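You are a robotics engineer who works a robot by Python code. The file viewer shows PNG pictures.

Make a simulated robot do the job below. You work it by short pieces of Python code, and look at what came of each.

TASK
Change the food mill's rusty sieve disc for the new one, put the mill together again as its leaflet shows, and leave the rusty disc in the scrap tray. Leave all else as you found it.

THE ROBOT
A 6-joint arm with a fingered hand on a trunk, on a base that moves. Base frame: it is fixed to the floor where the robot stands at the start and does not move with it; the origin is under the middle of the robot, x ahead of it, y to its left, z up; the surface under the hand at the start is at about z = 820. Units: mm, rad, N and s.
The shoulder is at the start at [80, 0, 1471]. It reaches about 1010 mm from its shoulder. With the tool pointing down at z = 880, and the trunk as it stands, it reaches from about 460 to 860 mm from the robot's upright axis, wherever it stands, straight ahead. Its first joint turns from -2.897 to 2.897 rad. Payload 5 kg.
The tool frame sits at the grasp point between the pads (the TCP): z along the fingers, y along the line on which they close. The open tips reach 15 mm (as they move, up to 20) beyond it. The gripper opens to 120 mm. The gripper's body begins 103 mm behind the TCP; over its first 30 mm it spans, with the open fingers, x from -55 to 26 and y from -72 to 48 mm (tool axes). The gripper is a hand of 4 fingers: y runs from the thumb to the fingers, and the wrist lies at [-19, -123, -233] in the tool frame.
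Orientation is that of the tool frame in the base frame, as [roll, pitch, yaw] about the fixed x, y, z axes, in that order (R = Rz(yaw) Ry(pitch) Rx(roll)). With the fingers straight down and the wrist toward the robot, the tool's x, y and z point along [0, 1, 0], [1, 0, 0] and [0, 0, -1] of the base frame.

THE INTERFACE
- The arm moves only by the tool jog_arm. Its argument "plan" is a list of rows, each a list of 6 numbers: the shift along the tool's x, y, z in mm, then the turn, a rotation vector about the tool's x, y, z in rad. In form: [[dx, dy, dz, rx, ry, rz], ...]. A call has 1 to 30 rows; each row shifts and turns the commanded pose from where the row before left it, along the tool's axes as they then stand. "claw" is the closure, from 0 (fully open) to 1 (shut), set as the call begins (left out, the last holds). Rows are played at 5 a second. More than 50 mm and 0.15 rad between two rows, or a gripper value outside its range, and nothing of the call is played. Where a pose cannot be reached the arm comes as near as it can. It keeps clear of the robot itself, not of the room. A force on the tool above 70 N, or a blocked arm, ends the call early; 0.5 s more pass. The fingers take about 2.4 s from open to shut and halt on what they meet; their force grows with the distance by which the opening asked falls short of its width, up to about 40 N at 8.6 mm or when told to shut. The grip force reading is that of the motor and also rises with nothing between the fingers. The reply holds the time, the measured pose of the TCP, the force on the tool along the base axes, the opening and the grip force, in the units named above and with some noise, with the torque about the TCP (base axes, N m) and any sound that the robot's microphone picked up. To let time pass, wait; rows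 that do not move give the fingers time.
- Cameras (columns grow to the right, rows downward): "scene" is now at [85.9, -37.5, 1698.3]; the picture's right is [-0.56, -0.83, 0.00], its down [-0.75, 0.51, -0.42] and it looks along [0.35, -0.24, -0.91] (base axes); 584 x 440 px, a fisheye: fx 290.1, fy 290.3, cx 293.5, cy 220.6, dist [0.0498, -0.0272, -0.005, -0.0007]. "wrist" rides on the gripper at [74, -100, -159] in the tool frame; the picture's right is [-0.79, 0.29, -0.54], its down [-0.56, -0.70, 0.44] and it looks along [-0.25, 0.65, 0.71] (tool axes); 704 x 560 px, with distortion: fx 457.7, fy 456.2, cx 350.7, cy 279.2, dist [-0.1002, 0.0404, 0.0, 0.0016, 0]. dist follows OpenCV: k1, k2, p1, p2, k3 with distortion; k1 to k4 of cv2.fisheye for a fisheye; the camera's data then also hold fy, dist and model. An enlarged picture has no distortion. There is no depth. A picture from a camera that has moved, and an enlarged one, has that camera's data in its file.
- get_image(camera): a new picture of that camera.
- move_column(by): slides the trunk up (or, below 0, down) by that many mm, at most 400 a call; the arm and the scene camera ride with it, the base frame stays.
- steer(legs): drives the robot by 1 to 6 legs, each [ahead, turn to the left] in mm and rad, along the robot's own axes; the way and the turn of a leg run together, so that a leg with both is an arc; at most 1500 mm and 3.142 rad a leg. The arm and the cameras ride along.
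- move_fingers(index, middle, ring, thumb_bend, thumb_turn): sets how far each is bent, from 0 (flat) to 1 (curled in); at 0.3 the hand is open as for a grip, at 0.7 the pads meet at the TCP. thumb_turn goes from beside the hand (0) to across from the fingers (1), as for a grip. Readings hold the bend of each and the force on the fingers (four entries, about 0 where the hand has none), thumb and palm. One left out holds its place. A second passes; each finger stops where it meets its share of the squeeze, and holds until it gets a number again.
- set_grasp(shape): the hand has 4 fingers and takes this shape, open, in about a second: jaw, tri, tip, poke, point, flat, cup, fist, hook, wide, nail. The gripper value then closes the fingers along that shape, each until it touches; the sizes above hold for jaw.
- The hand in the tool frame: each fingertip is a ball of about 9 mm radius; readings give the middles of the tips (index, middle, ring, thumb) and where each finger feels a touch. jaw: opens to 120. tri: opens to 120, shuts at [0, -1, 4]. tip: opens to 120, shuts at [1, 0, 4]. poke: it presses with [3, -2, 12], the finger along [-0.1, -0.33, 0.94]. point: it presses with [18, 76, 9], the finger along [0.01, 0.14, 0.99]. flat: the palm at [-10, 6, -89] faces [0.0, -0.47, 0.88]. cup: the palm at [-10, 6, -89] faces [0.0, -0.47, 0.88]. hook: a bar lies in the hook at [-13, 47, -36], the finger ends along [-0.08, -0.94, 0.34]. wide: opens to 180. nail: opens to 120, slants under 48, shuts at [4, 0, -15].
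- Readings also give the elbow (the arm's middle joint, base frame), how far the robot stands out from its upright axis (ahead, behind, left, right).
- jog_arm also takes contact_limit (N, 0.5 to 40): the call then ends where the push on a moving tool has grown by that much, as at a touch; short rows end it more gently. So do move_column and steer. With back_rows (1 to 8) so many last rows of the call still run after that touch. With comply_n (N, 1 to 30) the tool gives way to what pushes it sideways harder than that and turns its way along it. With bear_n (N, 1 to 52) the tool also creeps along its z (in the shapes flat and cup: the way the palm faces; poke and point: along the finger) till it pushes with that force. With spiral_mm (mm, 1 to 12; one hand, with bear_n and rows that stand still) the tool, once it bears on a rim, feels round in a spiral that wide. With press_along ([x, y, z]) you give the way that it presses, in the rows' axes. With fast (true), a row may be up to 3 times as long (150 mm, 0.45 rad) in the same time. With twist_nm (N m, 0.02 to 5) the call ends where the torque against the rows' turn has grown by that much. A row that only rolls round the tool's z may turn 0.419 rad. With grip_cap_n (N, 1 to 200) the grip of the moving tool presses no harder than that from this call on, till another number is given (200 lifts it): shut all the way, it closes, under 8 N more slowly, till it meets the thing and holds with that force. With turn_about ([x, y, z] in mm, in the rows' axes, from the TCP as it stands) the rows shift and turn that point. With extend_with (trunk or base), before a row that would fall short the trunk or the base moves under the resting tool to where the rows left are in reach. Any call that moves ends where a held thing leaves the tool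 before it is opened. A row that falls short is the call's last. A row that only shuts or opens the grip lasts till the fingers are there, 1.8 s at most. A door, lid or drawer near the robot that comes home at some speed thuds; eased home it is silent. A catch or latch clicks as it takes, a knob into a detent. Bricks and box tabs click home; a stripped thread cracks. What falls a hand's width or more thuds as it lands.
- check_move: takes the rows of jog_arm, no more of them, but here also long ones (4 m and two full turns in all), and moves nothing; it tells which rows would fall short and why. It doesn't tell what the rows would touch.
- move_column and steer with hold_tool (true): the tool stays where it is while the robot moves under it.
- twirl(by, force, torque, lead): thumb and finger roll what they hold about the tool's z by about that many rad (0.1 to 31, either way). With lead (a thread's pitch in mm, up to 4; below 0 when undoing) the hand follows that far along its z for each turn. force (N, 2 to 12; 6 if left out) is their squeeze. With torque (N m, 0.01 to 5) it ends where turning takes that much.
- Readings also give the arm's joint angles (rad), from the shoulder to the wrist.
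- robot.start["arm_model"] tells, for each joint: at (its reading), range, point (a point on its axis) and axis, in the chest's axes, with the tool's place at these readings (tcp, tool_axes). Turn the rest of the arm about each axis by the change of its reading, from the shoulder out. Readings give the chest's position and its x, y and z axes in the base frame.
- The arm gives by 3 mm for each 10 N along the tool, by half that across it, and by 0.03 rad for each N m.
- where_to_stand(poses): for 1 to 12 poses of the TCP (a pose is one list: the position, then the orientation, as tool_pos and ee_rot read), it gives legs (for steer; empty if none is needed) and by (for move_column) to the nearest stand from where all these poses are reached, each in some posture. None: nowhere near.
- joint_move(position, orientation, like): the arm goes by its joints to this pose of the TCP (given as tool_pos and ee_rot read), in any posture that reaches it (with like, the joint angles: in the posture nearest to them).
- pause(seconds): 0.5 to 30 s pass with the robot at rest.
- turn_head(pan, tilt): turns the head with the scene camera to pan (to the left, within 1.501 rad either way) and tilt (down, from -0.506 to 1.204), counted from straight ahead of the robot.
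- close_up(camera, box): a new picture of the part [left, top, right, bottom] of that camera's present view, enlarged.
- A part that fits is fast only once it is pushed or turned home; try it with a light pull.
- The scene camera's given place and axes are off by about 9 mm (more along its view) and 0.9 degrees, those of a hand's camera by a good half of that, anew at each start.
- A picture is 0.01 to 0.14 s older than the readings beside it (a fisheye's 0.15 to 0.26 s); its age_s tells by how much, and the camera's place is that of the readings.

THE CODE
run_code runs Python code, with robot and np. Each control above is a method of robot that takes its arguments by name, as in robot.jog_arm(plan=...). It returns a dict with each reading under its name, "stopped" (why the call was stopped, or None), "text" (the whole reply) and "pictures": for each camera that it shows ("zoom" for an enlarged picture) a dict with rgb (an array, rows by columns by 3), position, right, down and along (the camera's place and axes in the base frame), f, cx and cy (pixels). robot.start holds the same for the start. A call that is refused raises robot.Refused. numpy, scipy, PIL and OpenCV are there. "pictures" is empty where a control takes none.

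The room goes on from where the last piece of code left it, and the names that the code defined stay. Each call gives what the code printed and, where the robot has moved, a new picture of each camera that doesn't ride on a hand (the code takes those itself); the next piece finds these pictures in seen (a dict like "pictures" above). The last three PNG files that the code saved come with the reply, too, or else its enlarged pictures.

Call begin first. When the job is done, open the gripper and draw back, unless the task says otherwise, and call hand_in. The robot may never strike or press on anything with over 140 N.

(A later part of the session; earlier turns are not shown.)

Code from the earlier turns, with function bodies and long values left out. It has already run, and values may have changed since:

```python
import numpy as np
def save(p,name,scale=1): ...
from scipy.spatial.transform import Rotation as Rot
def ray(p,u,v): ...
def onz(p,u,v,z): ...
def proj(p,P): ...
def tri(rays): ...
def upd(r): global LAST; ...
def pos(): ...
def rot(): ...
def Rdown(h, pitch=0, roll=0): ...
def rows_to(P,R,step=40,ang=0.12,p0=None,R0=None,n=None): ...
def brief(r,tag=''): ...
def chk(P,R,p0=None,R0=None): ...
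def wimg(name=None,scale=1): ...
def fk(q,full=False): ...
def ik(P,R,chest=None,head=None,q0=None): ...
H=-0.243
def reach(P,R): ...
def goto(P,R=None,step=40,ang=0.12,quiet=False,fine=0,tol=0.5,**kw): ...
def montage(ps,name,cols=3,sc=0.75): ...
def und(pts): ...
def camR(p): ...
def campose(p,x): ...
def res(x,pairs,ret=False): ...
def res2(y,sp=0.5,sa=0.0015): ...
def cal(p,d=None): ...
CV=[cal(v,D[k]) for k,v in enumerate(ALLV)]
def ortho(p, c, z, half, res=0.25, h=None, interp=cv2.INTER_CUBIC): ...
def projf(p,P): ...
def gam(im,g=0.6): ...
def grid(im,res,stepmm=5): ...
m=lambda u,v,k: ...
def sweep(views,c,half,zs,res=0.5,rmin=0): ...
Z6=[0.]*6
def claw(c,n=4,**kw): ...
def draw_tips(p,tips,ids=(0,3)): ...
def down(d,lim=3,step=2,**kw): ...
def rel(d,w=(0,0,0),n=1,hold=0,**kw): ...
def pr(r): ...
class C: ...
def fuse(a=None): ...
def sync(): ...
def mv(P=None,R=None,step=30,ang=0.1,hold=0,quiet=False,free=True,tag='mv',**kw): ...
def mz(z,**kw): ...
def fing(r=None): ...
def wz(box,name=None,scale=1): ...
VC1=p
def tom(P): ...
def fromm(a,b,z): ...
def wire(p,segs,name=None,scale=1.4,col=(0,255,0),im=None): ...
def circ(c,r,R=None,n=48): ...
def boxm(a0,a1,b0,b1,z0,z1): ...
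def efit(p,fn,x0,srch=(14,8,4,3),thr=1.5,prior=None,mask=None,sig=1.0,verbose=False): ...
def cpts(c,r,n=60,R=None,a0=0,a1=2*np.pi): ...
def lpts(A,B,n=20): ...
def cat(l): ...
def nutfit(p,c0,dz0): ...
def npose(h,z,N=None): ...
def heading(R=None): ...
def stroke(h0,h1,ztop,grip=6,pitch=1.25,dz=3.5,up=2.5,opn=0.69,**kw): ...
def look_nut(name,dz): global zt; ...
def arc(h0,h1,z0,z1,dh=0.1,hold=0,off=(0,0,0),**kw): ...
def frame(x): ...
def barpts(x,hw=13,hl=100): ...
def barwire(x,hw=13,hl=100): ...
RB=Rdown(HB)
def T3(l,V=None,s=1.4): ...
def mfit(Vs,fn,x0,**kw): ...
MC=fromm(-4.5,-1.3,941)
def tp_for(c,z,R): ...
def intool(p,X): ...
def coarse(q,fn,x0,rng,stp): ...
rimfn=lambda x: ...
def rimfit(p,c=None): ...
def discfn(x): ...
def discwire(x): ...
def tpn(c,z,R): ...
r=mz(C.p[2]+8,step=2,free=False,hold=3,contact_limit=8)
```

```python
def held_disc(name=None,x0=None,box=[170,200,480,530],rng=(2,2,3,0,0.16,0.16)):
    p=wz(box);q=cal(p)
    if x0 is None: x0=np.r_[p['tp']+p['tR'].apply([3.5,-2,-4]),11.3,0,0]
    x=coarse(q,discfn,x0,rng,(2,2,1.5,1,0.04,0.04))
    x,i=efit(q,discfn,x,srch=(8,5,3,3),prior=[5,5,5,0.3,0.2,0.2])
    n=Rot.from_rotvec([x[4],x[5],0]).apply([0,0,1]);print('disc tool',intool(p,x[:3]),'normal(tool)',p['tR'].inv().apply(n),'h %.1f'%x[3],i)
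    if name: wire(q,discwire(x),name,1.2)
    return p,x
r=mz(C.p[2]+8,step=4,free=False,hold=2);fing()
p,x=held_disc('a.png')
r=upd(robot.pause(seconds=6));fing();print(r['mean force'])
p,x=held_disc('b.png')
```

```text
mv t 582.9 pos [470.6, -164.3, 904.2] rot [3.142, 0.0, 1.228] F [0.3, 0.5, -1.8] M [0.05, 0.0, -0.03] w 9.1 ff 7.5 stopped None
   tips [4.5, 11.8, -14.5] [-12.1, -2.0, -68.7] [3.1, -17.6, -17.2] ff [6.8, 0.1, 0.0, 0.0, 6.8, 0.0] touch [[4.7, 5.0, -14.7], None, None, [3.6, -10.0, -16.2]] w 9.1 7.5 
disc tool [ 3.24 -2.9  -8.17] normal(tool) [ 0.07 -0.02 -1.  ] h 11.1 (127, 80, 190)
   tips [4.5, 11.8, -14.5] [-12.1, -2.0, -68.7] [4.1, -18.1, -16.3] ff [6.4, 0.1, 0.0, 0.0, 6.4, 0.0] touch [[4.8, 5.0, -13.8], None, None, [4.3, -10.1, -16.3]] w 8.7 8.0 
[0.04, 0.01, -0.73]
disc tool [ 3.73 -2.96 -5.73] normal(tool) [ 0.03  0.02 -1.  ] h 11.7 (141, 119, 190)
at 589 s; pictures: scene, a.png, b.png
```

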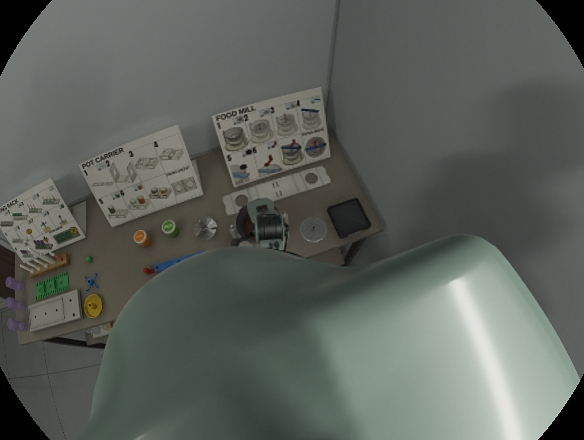

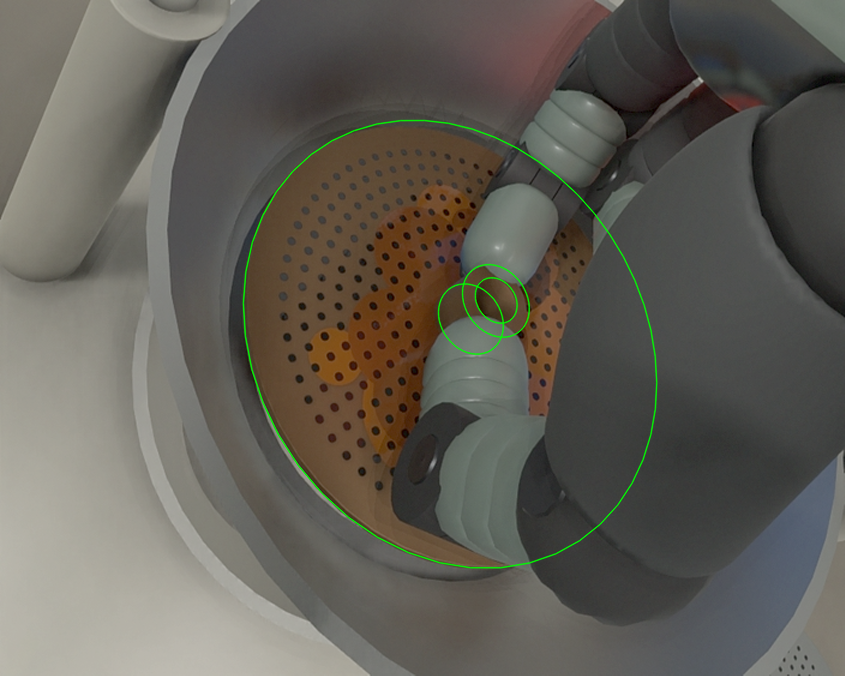

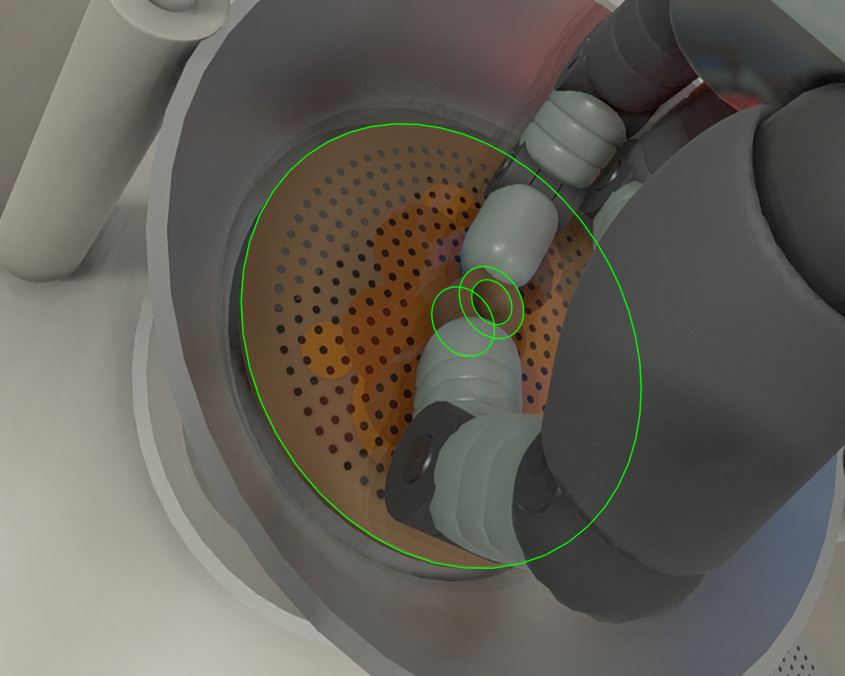

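```python
TC0=np.array([345,-462.])
vs=[CV[3],CV[2],cal(VC1)]
for zc in (835,):
    ims=[grid(gam(ortho(v,TC0,zc,100,res=0.4,h=H),0.5),0.4,10) for v in vs]
ims+=[grid(gam(ortho(v,TC0,842,100,res=0.4,h=H),0.5),0.4,10) for v in vs]
montage(ims,'a.png',cols=3,sc=1)
r=robot.close_up(camera='scene',box=[290,185,390,265]); save(r['pictures']['zoom'],'b.png',1.5);SZ=r['pictures']['zoom']
```

```text
at 589 s; pictures: a.png, b.png
```

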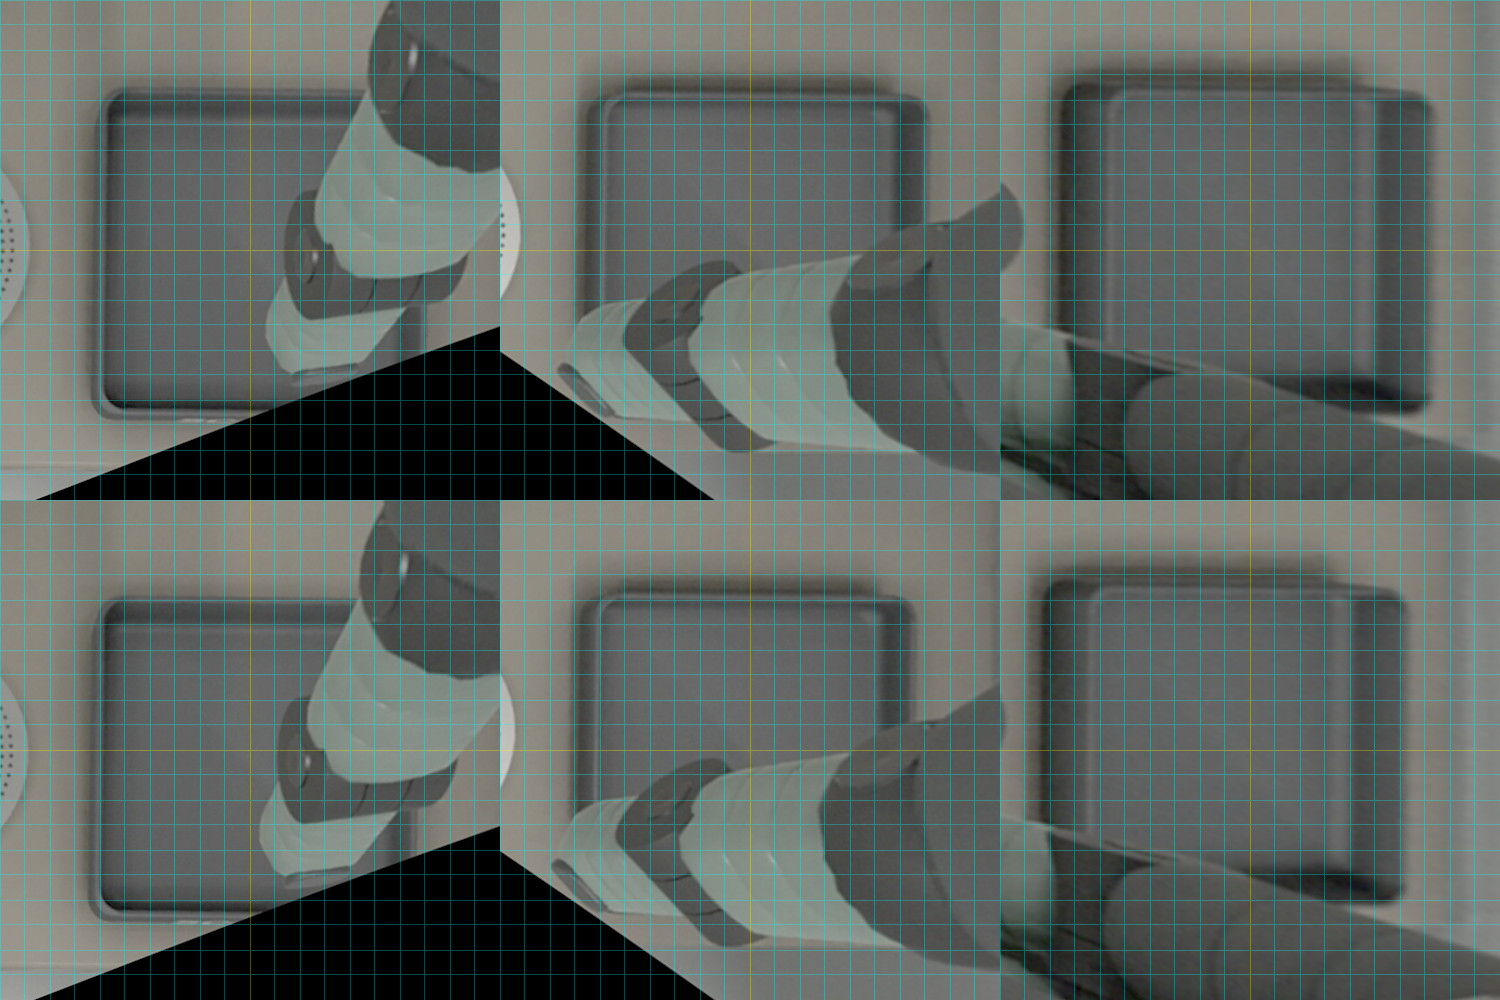

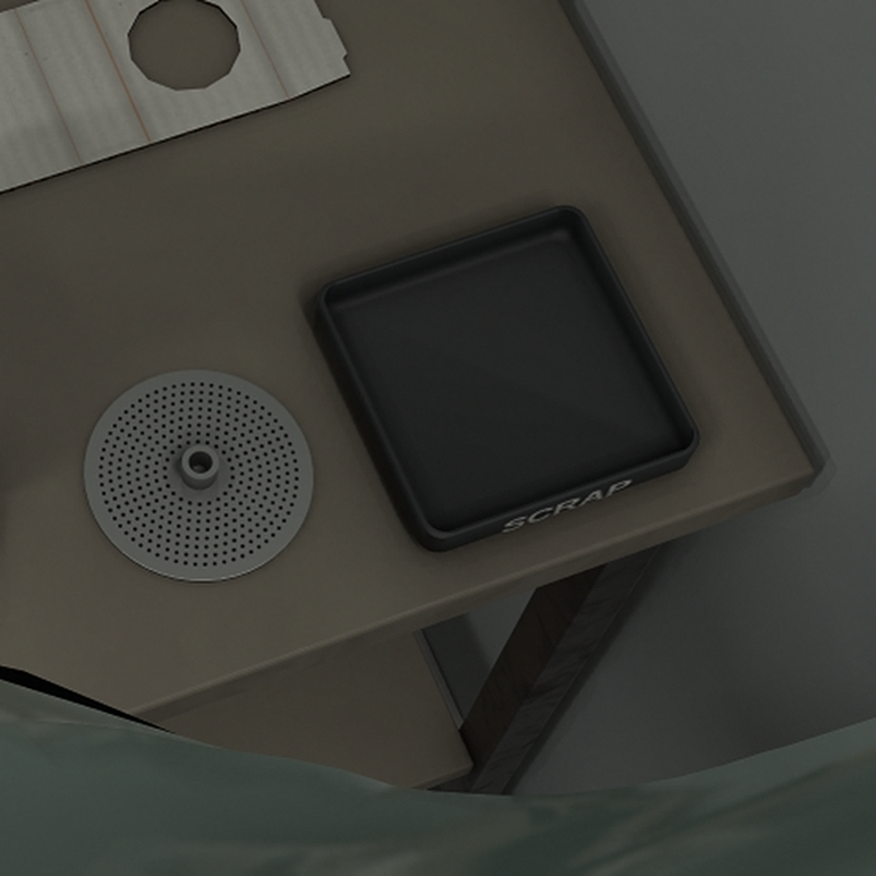

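```python
TC=np.array([342.1,-463.3])
e1=onz(SZ,815/1.5,480/1.5,820);e2=onz(SZ,560/1.5,5/1.5,820);rt=np.array([np.sin(H),-np.cos(H)]);print('table right edge from tray centre',(e1[:2]-TC)@rt,(e2[:2]-TC)@rt)
RTr=Rdown(-0.45)
reach(np.r_[TC,820],RTr)
mz(990,step=8,hold=1);fing()
pe=wimg('a.png',1.3)
mv(np.r_[TC+[12,45],985]-RTr.apply([3.5,-3,0]),RTr,step=14);fing()
mv(np.r_[TC,890]-RTr.apply([3.5,-3,0]),RTr,step=8,contact_limit=6,hold=1);fing()
p=wimg();q=cal(p)
def sq(c,hw,z,h=H):
    f=np.array([np.cos(h),np.sin(h)]);l=np.array([-f[1],f[0]]);return [np.r_[c+a*hw*f+b*hw*l,z] for a,b in((1,1),(1,-1),(-1,-1),(-1,1),(1,1))]
wire(q,[sq(TC,62,840)],'b.png',1.5)
```

```text
table right edge from tray centre 101.88224751418346 103.3900581590075
[ 342.1 -463.3  820. ] err 0.0 [ 1.25  0.22  0.    1.14  0.56 -0.96 -1.03] elbow [ 120.55 -119.34 1161.18]
mv t 591.4 pos [471.0, -167.4, 989.3] rot [3.14, 0.0, 1.228] F [0.0, -0.5, -0.1] M [0.03, -0.02, 0.03] w 8.6 ff 8.5 stopped None
   tips [4.5, 11.8, -14.5] [-12.1, -2.0, -68.7] [2.8, -17.6, -16.2] ff [6.9, 0.0, 0.1, 0.0, 7.0, 0.1] touch [[4.8, 5.2, -14.3], None, None, [2.9, -9.6, -16.6]] w 8.6 8.5 
mv t 596.2 pos [357.0, -419.8, 985.7] rot [3.14, 0.003, 1.127] F [0.3, -0.3, -0.2] M [0.0, -0.01, -0.02] w 8.6 ff 7.9 stopped None
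   tips [4.5, 11.8, -14.5] [-12.1, -2.0, -68.7] [2.8, -17.6, -16.2] ff [6.9, 0.0, 0.1, 0.0, 6.9, 0.0] touch [[5.1, 4.8, -14.5], None, None, [3.0, -10.1, -16.4]] w 8.6 7.9 
mv t 600.7 pos [344.2, -465.6, 887.5] rot [3.141, 0.002, 1.119] F [-1.0, -0.3, -1.1] M [-0.03, -0.02, 0.02] w 8.8 ff 8.4 stopped None
   tips [4.5, 11.8, -14.5] [-12.1, -2.0, -68.7] [2.3, -16.6, -15.8] ff [7.5, 0.0, 0.1, 0.0, 7.5, 0.1] touch [[4.8, 5.2, -14.5], None, None, [2.5, -9.9, -16.1]] w 8.8 8.4
at 601 s; pictures: scene, a.png, b.png
```

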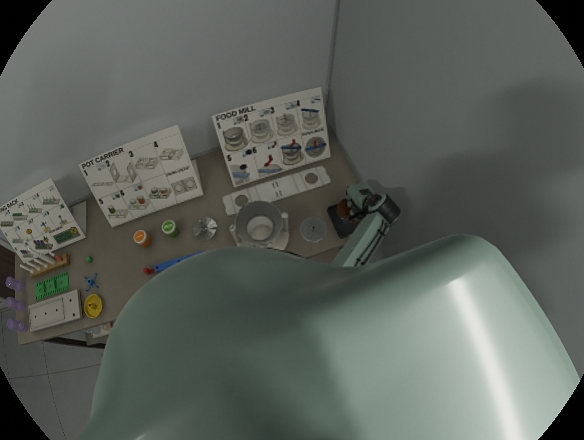

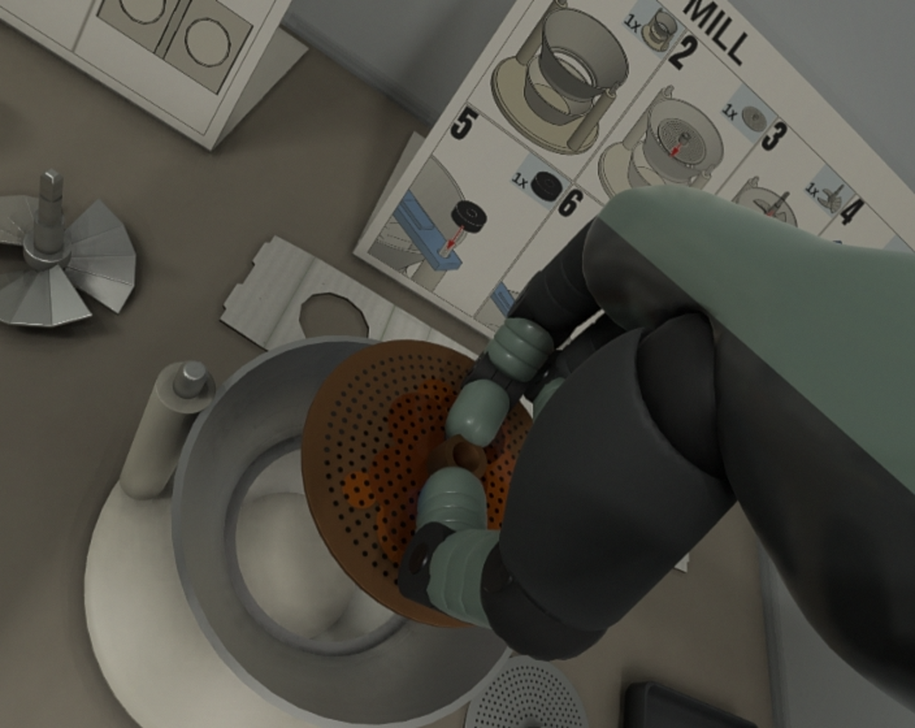

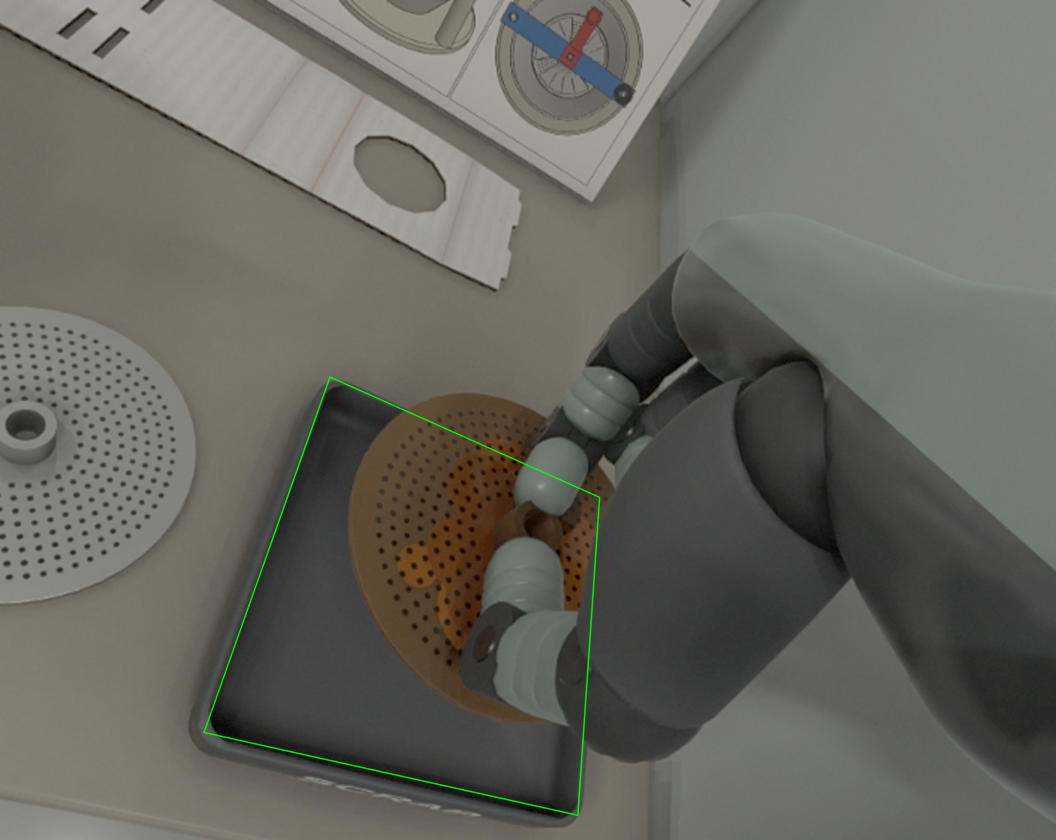

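```python
mz(845,step=6,contact_limit=4);fing()
r=mz(828,step=3,contact_limit=3);fing()
if not r['stopped']: r=mz(812,step=1,contact_limit=2.5,free=False);fing()
r=upd(robot.pause(seconds=0.5));print(r['mean force'])
p=wimg('a.png',1.3)
```

```text
mv t 603.0 pos [343.8, -468.1, 844.1] rot [3.141, 0.002, 1.119] F [0.1, 0.8, -0.2] M [0.0, 0.03, 0.01] w 8.8 ff 7.9 stopped None
   tips [4.5, 11.8, -14.5] [-12.1, -2.0, -68.7] [2.3, -16.6, -15.8] ff [7.6, 0.1, 0.0, 0.0, 7.3, 0.0] touch [[5.2, 5.0, -14.3], None, None, [3.0, -10.4, -15.1]] w 8.8 7.9 
mv t 604.7 pos [344.0, -466.1, 828.2] rot [3.14, 0.002, 1.119] F [-0.3, 1.4, -0.2] M [-0.01, 0.01, 0.04] w 8.8 ff 8.0 stopped None
   tips [4.5, 11.8, -14.5] [-12.1, -2.0, -68.7] [2.3, -16.6, -15.8] ff [7.5, 0.0, 0.0, 0.0, 7.5, 0.0] touch [[4.6, 5.0, -14.1], None, None, [3.1, -10.1, -15.4]] w 8.8 8.0 
mv t 607.5 pos [343.5, -467.9, 820.2] rot [3.14, 0.003, 1.119] F [-0.1, 0.1, -0.3] M [0.0, -0.02, 0.02] w 9.3 ff 7.7 stopped stopped in row 12: the force on the tool changed by as much as was asked; the commanded pose now lies on the row's line, as far along as the tool got
   tips [4.5, 11.8, -14.5] [-12.1, -2.0, -68.7] [2.9, -18.3, -16.2] ff [7.7, 0.1, 0.0, 0.1, 7.6, 0.0] touch [[4.2, 5.1, -12.5], None, None, [3.0, -9.6, -16.0]] w 9.3 7.7 
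[0.31, -0.14, -0.09]
at 608 s; pictures: scene, a.png
```

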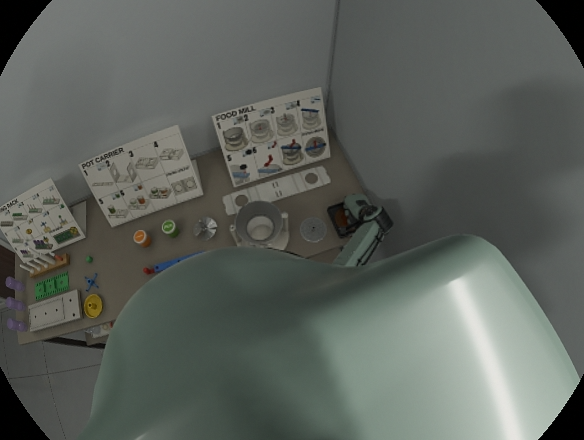

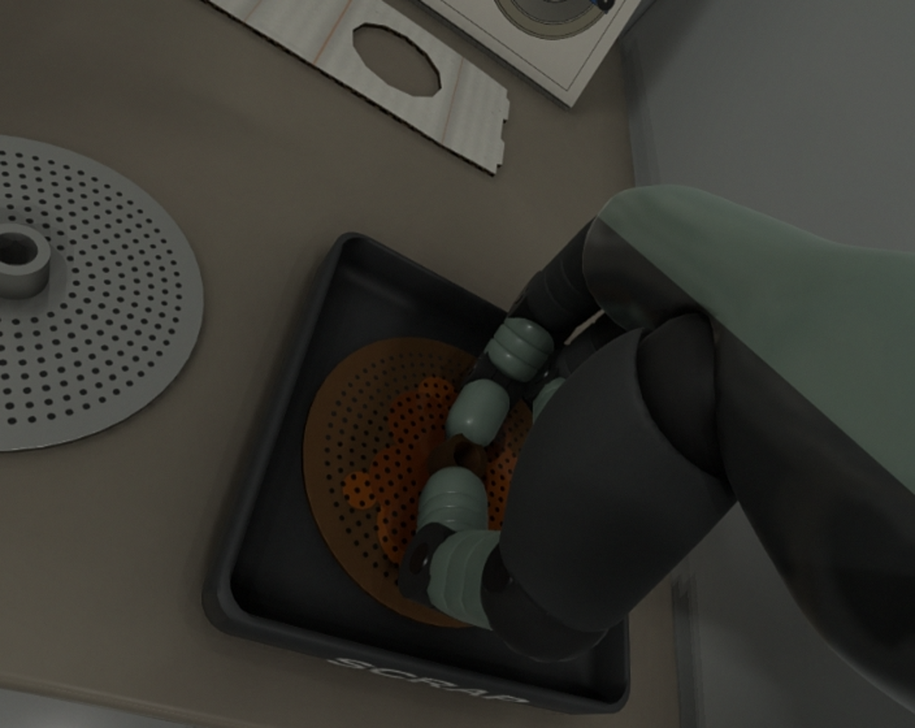

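```python
r=claw(0.825,5);fing()
mz(850,step=5,contact_limit=4);fing()
mz(900,step=15)
p=wimg('a.png',1.2)
ND=np.array([383.7,-330.6,821.0])
mv(np.r_[ND[:2]+[-25,-45],900],RB,hold=1)
p=wz([100,180,460,540]);q=cal(p)
x=coarse(q,discfn,np.r_[ND,11.3],(3,3,3),(1,1,1));x,i=efit(q,discfn,x,srch=(4,3,3),prior=[5,5,5,1]);print('disc',x,i,'tool',intool(p,x[:3]))
wire(q,discwire(x),'b.png',1.3)
r=robot.close_up(camera='scene',box=[225,185,305,265]); save(r['pictures']['zoom'],'c.png',1.5)
```

```text
tips [5.0, 17.3, -15.1] [-12.1, -2.0, -68.7] [3.0, -22.0, -16.4] ff [0.0, 0.0, 0.1, 0.0, 0.0, 0.1] touch None w 19.9 0.0 
mv t 611.7 pos [343.5, -467.9, 850.8] rot [3.14, 0.003, 1.119] F [0.3, 1.3, 1.0] M [-0.03, 0.0, 0.0] w 21.7 ff 0.0 stopped None
   tips [4.1, 19.6, -15.0] [-12.1, -5.3, -56.0] [2.8, -21.1, -15.8] ff [0.0, 0.0, 0.1, 0.0, 0.0, 0.1] touch None w 21.7 0.0 
mv t 612.9 pos [341.6, -466.9, 900.4] rot [3.14, 0.003, 1.119] F [-0.4, 0.3, -0.4] M [-0.01, 0.01, -0.02] w 21.7 ff 0.1 stopped None
mv t 614.2 pos [357.1, -374.8, 899.5] rot [-3.14, 0.006, 1.228] F [-0.8, 0.2, 0.7] M [-0.01, -0.04, -0.02] w 21.7 ff 0.0 stopped None
disc [ 383.95 -331.43  821.16   12.07] (190, 189, 190) tool [50.34 10.84 78.03]
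at 614 s; pictures: scene, a.png, b.png, c.png
```

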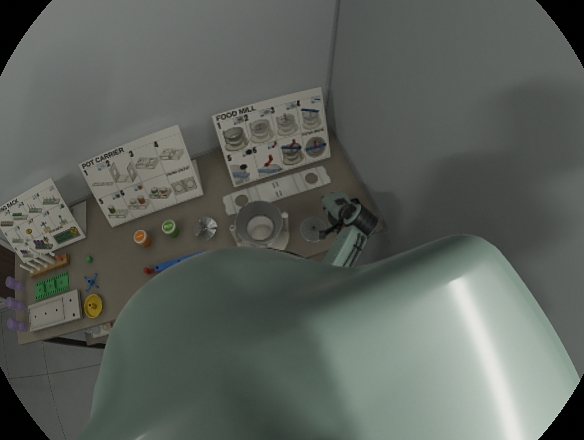

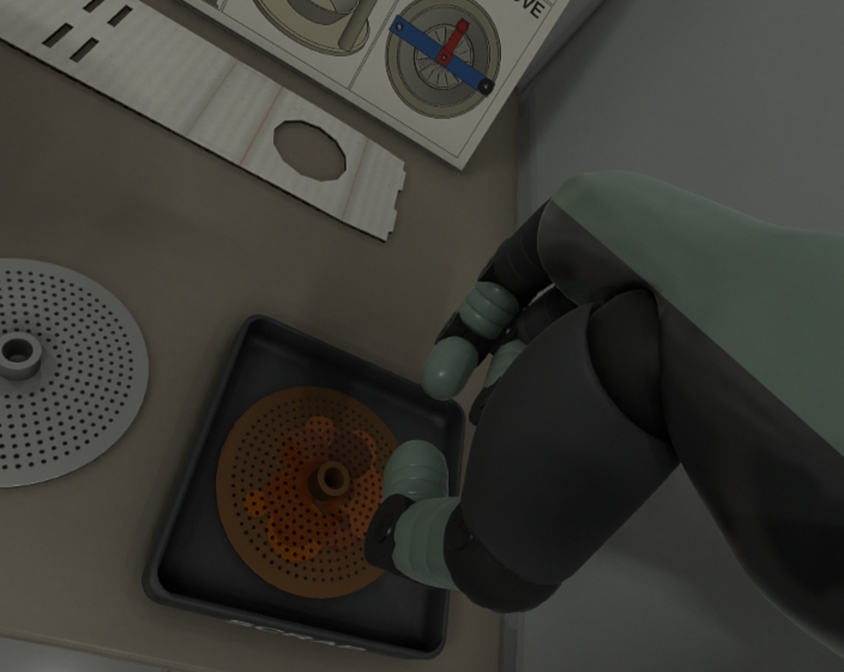

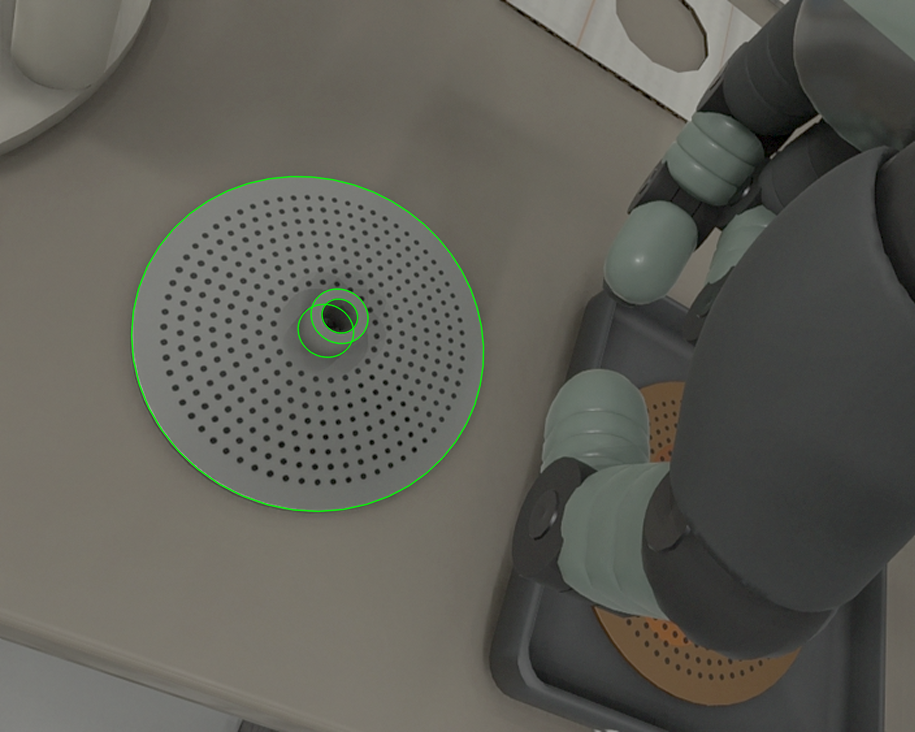

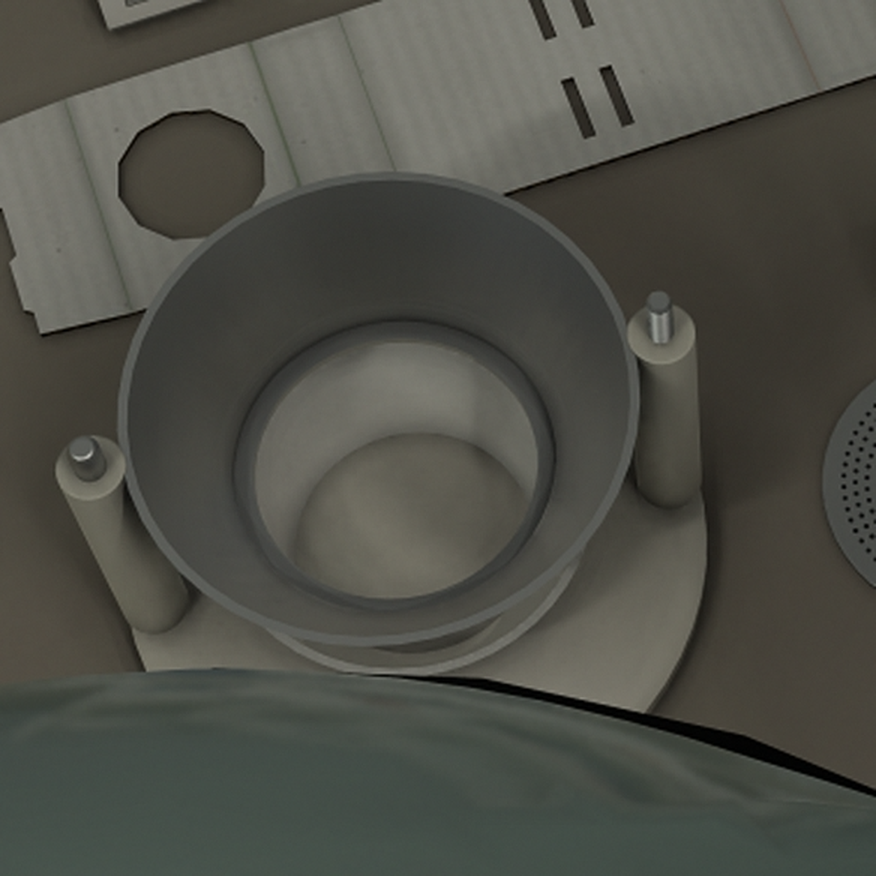

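```python
ND=np.array([383.8,-331.0,821.2])
PN=np.array([3.5,-1.2,0])
claw(0.79,3)
mv(tpn(ND,870,RB),RB,step=15)
mv(tpn(ND,838,RB),RB,step=6,contact_limit=3,hold=1);fing()
def disc_below(c,name=None):
    p=wz([100,180,460,540]);q=cal(p)
    x=coarse(q,discfn,np.r_[c,12],(3,3,3),(1,1,1));x,i=efit(q,discfn,x,srch=(4,3,3),prior=[5,5,5,0.2]);t=intool(p,x[:3]);print('disc',x,i,'tool',t)
    if name: wire(q,discwire(x),name,1.3)
    return t
t=disc_below(ND,'a.png')
mv(C.p+RB.apply([t[0]-PN[0],t[1]-PN[1],0])*0.8+[0,0,-12],step=3,contact_limit=2.5);fing()
r=mz(810,step=1,contact_limit=2.5,free=False);fing()
t=disc_below(ND,'b.png')
```

```text
mv t 616.2 pos [382.3, -333.7, 868.3] rot [-3.138, 0.006, 1.228] F [0.4, -0.2, 0.8] M [-0.01, 0.0, -0.02] w 25.5 ff 0.1 stopped None
mv t 617.9 pos [384.4, -335.4, 837.7] rot [-3.141, 0.002, 1.228] F [0.0, 0.5, -1.0] M [-0.02, -0.01, -0.01] w 25.5 ff 0.1 stopped None
   tips [4.0, 21.9, -15.5] [-12.1, -5.3, -56.0] [1.9, -22.8, -15.7] ff [0.1, 0.0, 0.1, 0.0, 0.1, 0.0] touch None w 25.5 0.1 
disc [ 383.27 -329.72  820.28   12.03] (133, 118, 190) tool [ 5.   -2.96 17.41]
mv t 619.3 pos [382.6, -332.7, 824.8] rot [-3.141, 0.002, 1.228] F [0.0, -0.9, 0.1] M [-0.01, 0.02, 0.03] w 25.5 ff 0.1 stopped None
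   tips [4.0, 21.9, -15.5] [-12.1, -5.3, -56.0] [1.9, -22.8, -15.7] ff [0.0, 0.0, 0.0, 0.1, 0.1, 0.0] touch None w 25.5 0.1 
mv t 622.5 pos [382.5, -334.3, 816.4] rot [-3.141, 0.002, 1.228] F [0.0, 1.0, 0.9] M [0.01, -0.05, 0.01] w 25.4 ff 0.0 stopped stopped in row 13: the force on the tool changed by as much as was asked; the commanded pose now lies on the row's line, as far along as the tool got
   tips [4.0, 21.9, -15.5] [-12.1, -5.3, -56.0] [2.9, -23.0, -16.4] ff [1.5, 0.0, 0.0, 0.0, 0.0, 0.0] touch [[9.1, 16.2, -6.2], None, None, None] w 25.4 0.0 
disc [ 382.64 -328.86  820.21   12.06] (137, 124, 190) tool [ 5.17 -1.7  -3.82]
at 622 s; pictures: scene, a.png, b.png
```

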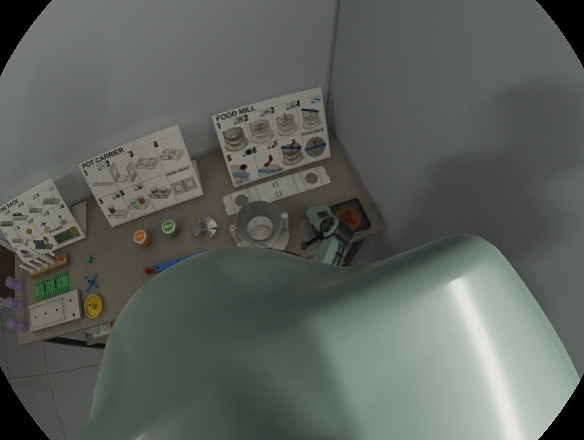

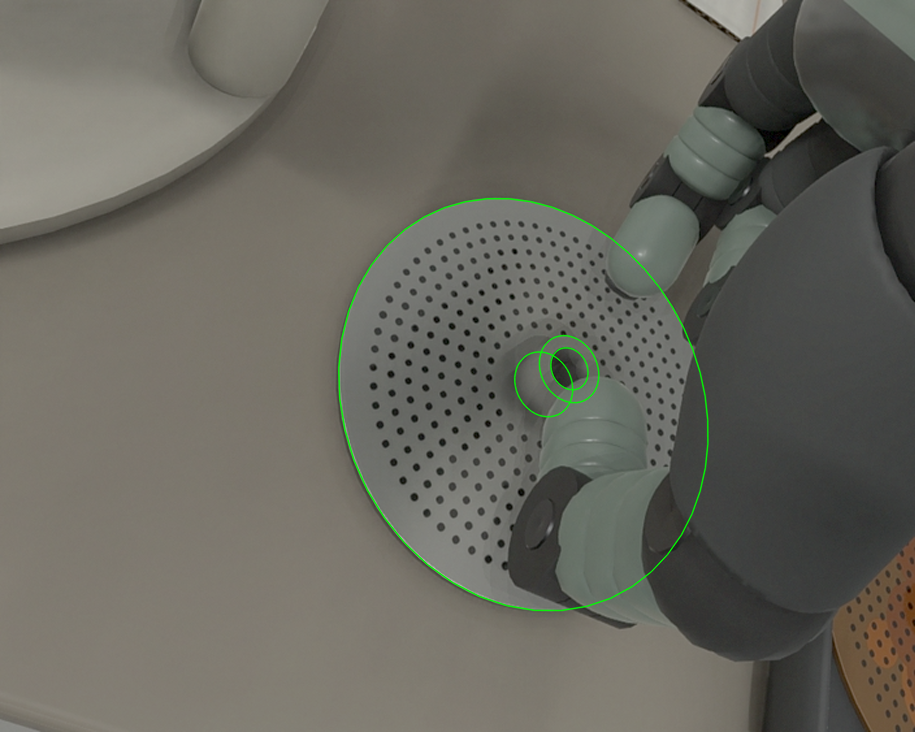

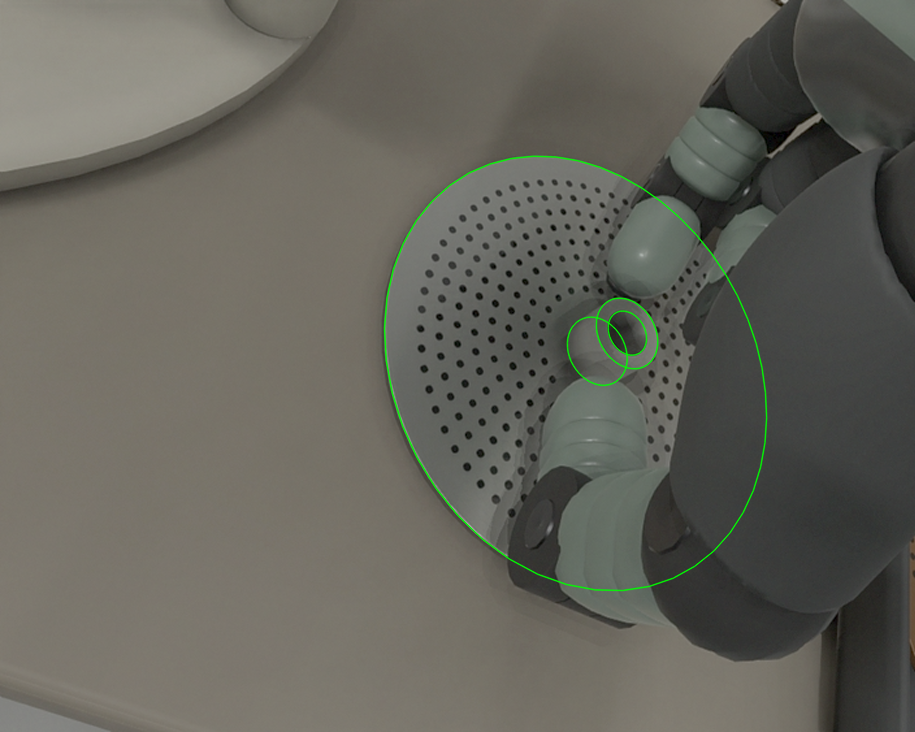

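```python
mv(C.p+RB.apply([1.2,0,0])+[0,0,0.5],free=False)
t=disc_below(ND)
r=upd(robot.jog_arm(plan=[Z6]*6,claw=1.0,grip_cap_n=8,bear_n=3));brief(r);fing();print(r.get('mean force'))
C.p[2]=pos()[2]
r=mz(C.p[2]+10,step=2.5,free=False,hold=3,contact_limit=8);fing();print(r.get('mean force'))
p,x=held_disc('a.png')
r=upd(robot.pause(seconds=3));fing();print(r['mean force'])
p,x=held_disc('b.png')
```

```text
mv t 622.9 pos [382.3, -334.2, 817.4] rot [-3.14, 0.002, 1.228] F [0.0, -0.9, 1.4] M [0.0, -0.09, 0.01] w 25.1 ff 0.1 stopped None
disc [ 383.08 -330.54  820.82   12.06] (137, 123, 190) tool [ 3.7  -0.5  -3.43]
 t 625.7 pos [383.9, -333.4, 815.0] rot [-3.141, 0.0, 1.228] F [0.6, 0.2, 2.9] M [-0.06, -0.09, 0.04] w 10.5 ff 7.8 stopped None
   tips [5.5, 11.7, -14.8] [-11.3, -2.1, -69.6] [2.7, -18.3, -17.4] ff [8.8, 0.1, 0.0, 0.0, 6.7, 0.1] touch [[4.0, 7.2, -10.2], None, None, [3.7, -10.4, -17.3]] w 10.5 7.8 
[0.63, 0.09, 2.52]
mv t 627.3 pos [383.0, -332.5, 822.9] rot [-3.14, 0.002, 1.228] F [-0.6, -0.2, -0.8] M [0.0, -0.02, 0.02] w 9.4 ff 7.7 stopped None
   tips [5.5, 11.7, -14.8] [-11.3, -2.1, -69.6] [1.3, -16.7, -16.7] ff [6.0, 0.1, 0.0, 0.0, 6.0, 0.0] touch [[3.6, 6.4, -13.4], None, None, [4.3, -10.0, -16.5]] w 9.4 7.7 
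[-0.57, 0.11, -0.57]
disc tool [ 3.11 -2.2  -5.28] normal(tool) [-0.01  0.06 -1.  ] h 11.8 (134, 115, 190)
   tips [5.5, 11.7, -14.8] [-11.3, -2.1, -69.6] [4.0, -17.0, -16.2] ff [6.3, 0.1, 0.1, 0.0, 6.1, 0.0] touch [[3.9, 5.9, -13.7], None, None, [3.2, -9.9, -16.1]] w 9.4 8.1 
[0.12, -0.03, -0.86]
disc tool [ 3.52 -1.89 -4.46] normal(tool) [-0.    0.03 -1.  ] h 12.0 (134, 117, 190)
at 630 s; pictures: scene, a.png, b.png
```

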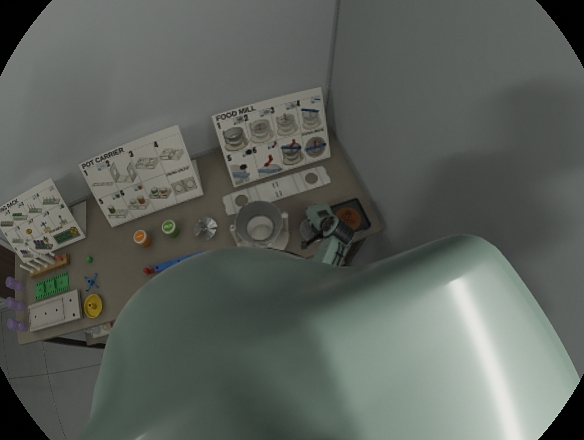

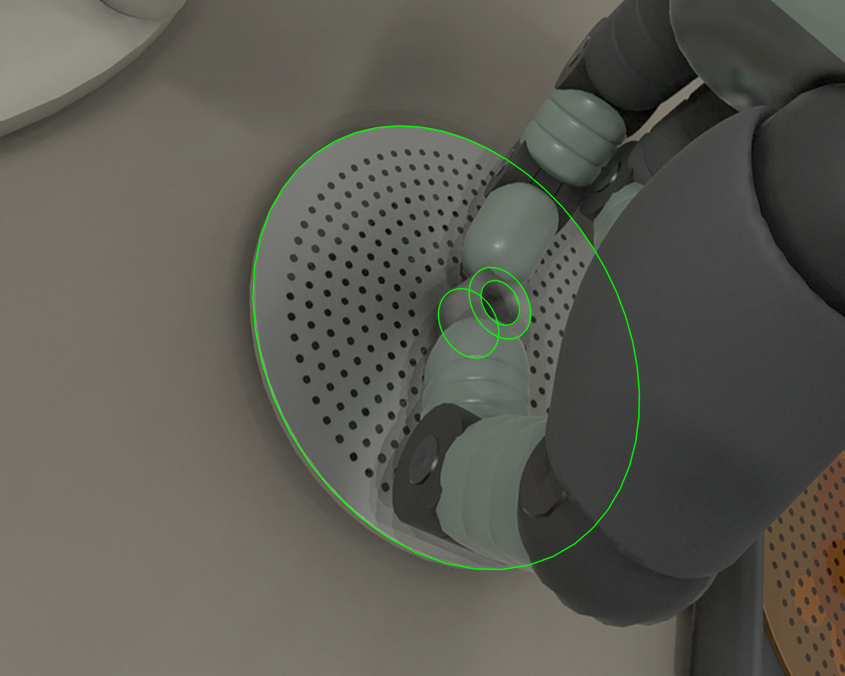

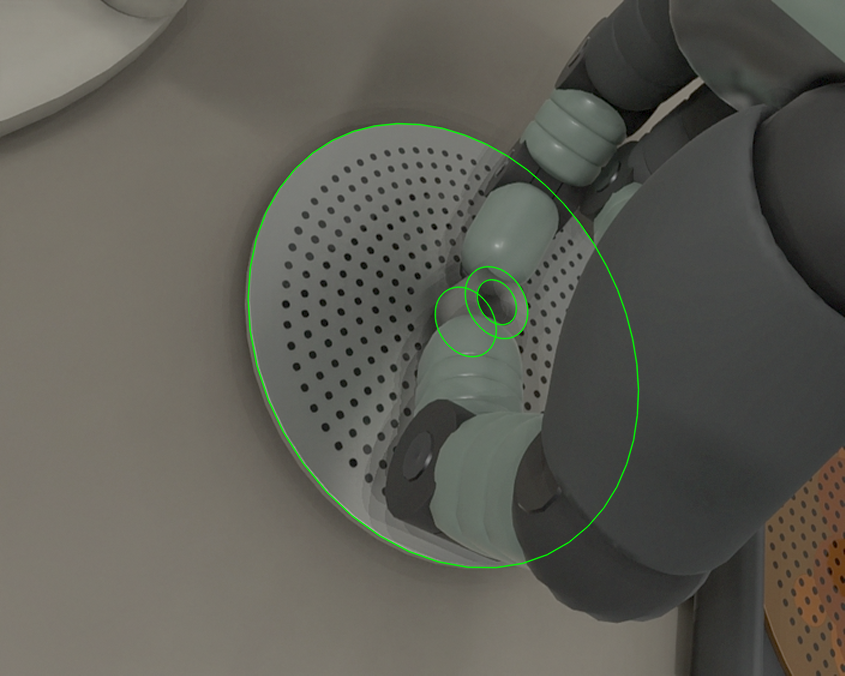

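```python
DT=np.array([3.4,-2.0,0])
mz(990,step=12);fing()
mv(np.r_[MC[:2],990]-RB.apply(DT),RB,step=15)
mz(940,step=8,contact_limit=4,hold=1);fing()
def rim_tool(name=None,box=[60,150,460,560]):
    p=wz(box);x,i=rimfit(p);t=intool(p,x);print('rim',tom(x),i,'tool',t)
    if name: wire(cal(p),[circ(x,76.7),circ(x,79.8)],name,1.3)
    return t,x
tr,xr=rim_tool('a.png')
p,x=held_disc('b.png');td=intool(p,x[:3])
```

```text
mv t 633.5 pos [383.1, -334.6, 988.2] rot [3.14, -0.002, 1.228] F [-0.5, -0.6, 0.0] M [-0.01, 0.01, -0.02] w 9.4 ff 7.4 stopped None
   tips [5.5, 11.7, -14.8] [-11.3, -2.1, -69.6] [3.2, -17.8, -16.0] ff [6.5, 0.0, 0.1, 0.1, 6.4, 0.0] touch [[3.7, 6.6, -13.4], None, None, [3.8, -9.4, -15.7]] w 9.4 7.4 
mv t 636.5 pos [472.6, -166.9, 988.1] rot [3.141, -0.002, 1.228] F [-0.6, -0.5, -0.3] M [-0.01, -0.03, 0.02] w 9.5 ff 8.6 stopped None
mv t 639.1 pos [471.7, -167.0, 937.8] rot [-3.141, -0.004, 1.23] F [0.5, 0.1, -1.5] M [-0.03, 0.0, 0.0] w 9.5 ff 7.8 stopped None
   tips [5.5, 11.7, -14.8] [-11.3, -2.1, -69.6] [3.1, -18.0, -17.2] ff [6.1, 0.0, 0.0, 0.0, 6.1, 0.0] touch [[4.1, 5.8, -14.0], None, None, [4.2, -9.9, -15.8]] w 9.5 7.8 
rim [ -4.31  -1.28 940.85] (140, 128, 200) tool [ 4.1  -2.72 -3.03]
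disc tool [ 5.08 -2.93 -4.97] normal(tool) [-0.02  0.06 -1.  ] h 11.4 (141, 108, 190)
at 639 s; pictures: scene, a.png, b.png
```

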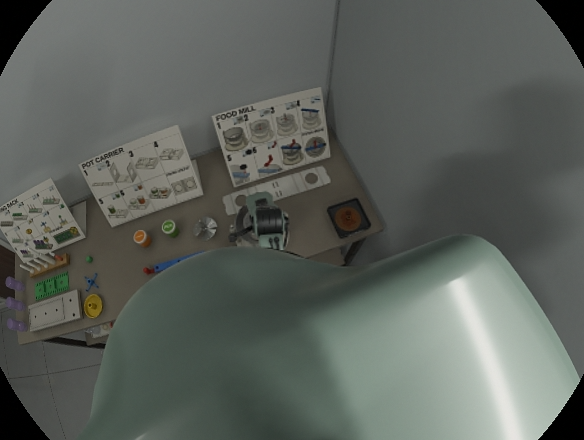

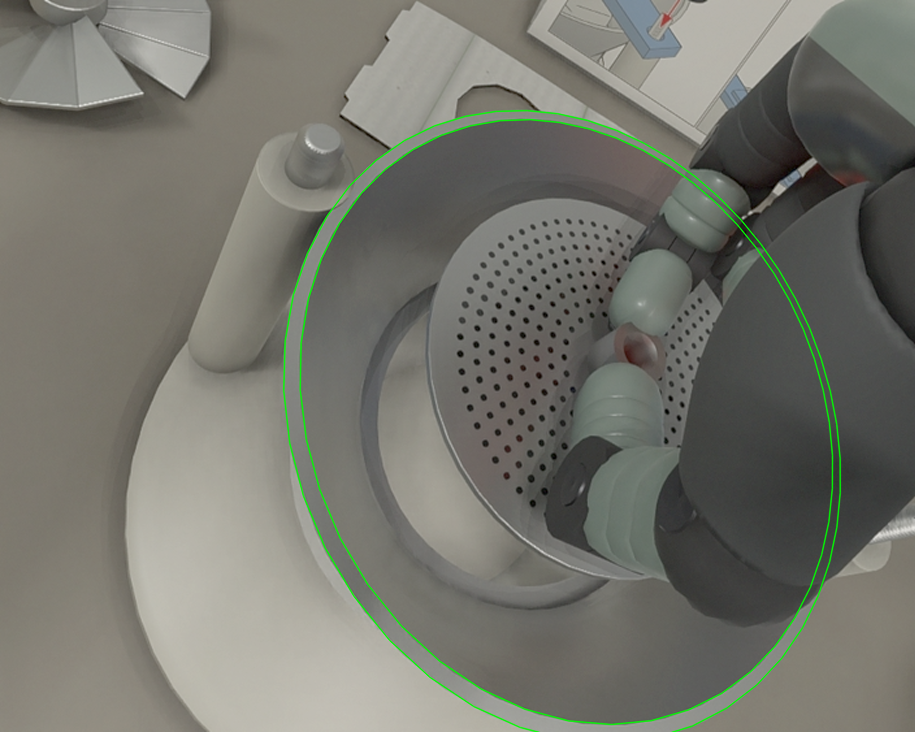

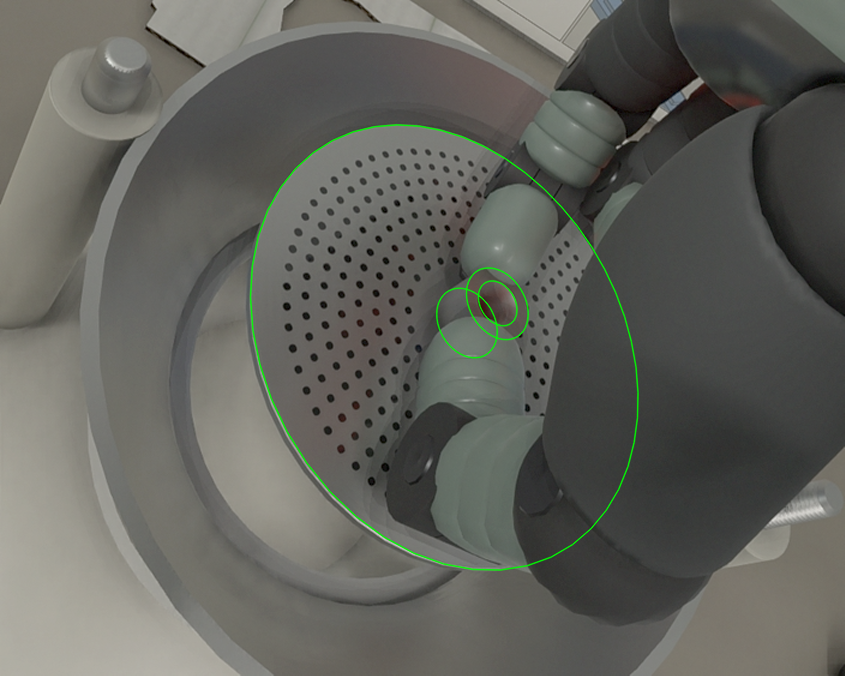

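```python
mz(902,step=5,contact_limit=3,hold=1);fing()
tr,xr=rim_tool(box=[40,60,460,560])
d=tr[:2]-np.array([4.0,-2.3]);print('corr',d)
mv(C.p+RB.apply([d[0],d[1],0])*0.6+[0,0,-4],contact_limit=3)
r=mz(884,step=1,contact_limit=2.5,free=False);fing()
r=upd(robot.pause(seconds=0.5));print(r['mean force'])
tr,xr=rim_tool('a.png',box=[40,60,460,560])
p,x=held_disc('b.png');print('disc rel rim',x[:3]-xr,x[4:])
```

```text
mv t 641.1 pos [473.1, -167.0, 903.1] rot [3.141, -0.004, 1.228] F [-0.2, -0.5, -0.9] M [0.05, -0.02, 0.04] w 9.6 ff 8.1 stopped None
   tips [5.5, 11.7, -14.8] [-11.3, -2.1, -69.6] [3.1, -18.0, -17.2] ff [7.3, 0.0, 0.0, 0.1, 7.3, 0.1] touch [[4.2, 4.9, -13.2], None, None, [4.4, -10.4, -15.4]] w 9.6 8.1 
rim [ -4.48  -2.23 941.84] (170, 142, 200) tool [  2.81  -4.13 -38.73]
corr [-1.19 -1.83]
mv t 641.7 pos [469.7, -166.2, 899.5] rot [-3.14, -0.004, 1.231] F [-0.1, 0.4, -0.4] M [0.0, -0.02, -0.03] w 9.6 ff 7.8 stopped None
mv t 644.4 pos [469.8, -166.9, 890.5] rot [3.138, -0.003, 1.23] F [0.5, 0.3, 0.8] M [-0.02, -0.01, 0.0] w 10.0 ff 8.2 stopped stopped in row 11: the force on the tool changed by as much as was asked; the commanded pose now lies on the row's line, as far along as the tool got
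   tips [4.9, 12.0, -16.0] [-11.3, -2.1, -69.6] [3.1, -18.0, -17.2] ff [7.6, 0.0, 0.0, 0.0, 7.6, 0.1] touch [[2.8, 5.3, -10.8], None, None, [3.5, -11.2, -16.1]] w 10.0 8.2 
[-0.31, 0.26, 0.84]
rim [ -4.55  -2.88 942.74] (168, 145, 200) tool [  3.17  -0.85 -52.24]
disc tool [ 3.19 -3.23 -7.27] normal(tool) [ 0.03  0.02 -1.  ] h 10.9 (139, 105, 190)
disc rel rim [ -2.04   0.89 -44.98] [-0.02  0.03]
at 645 s; pictures: scene, a.png, b.png
```

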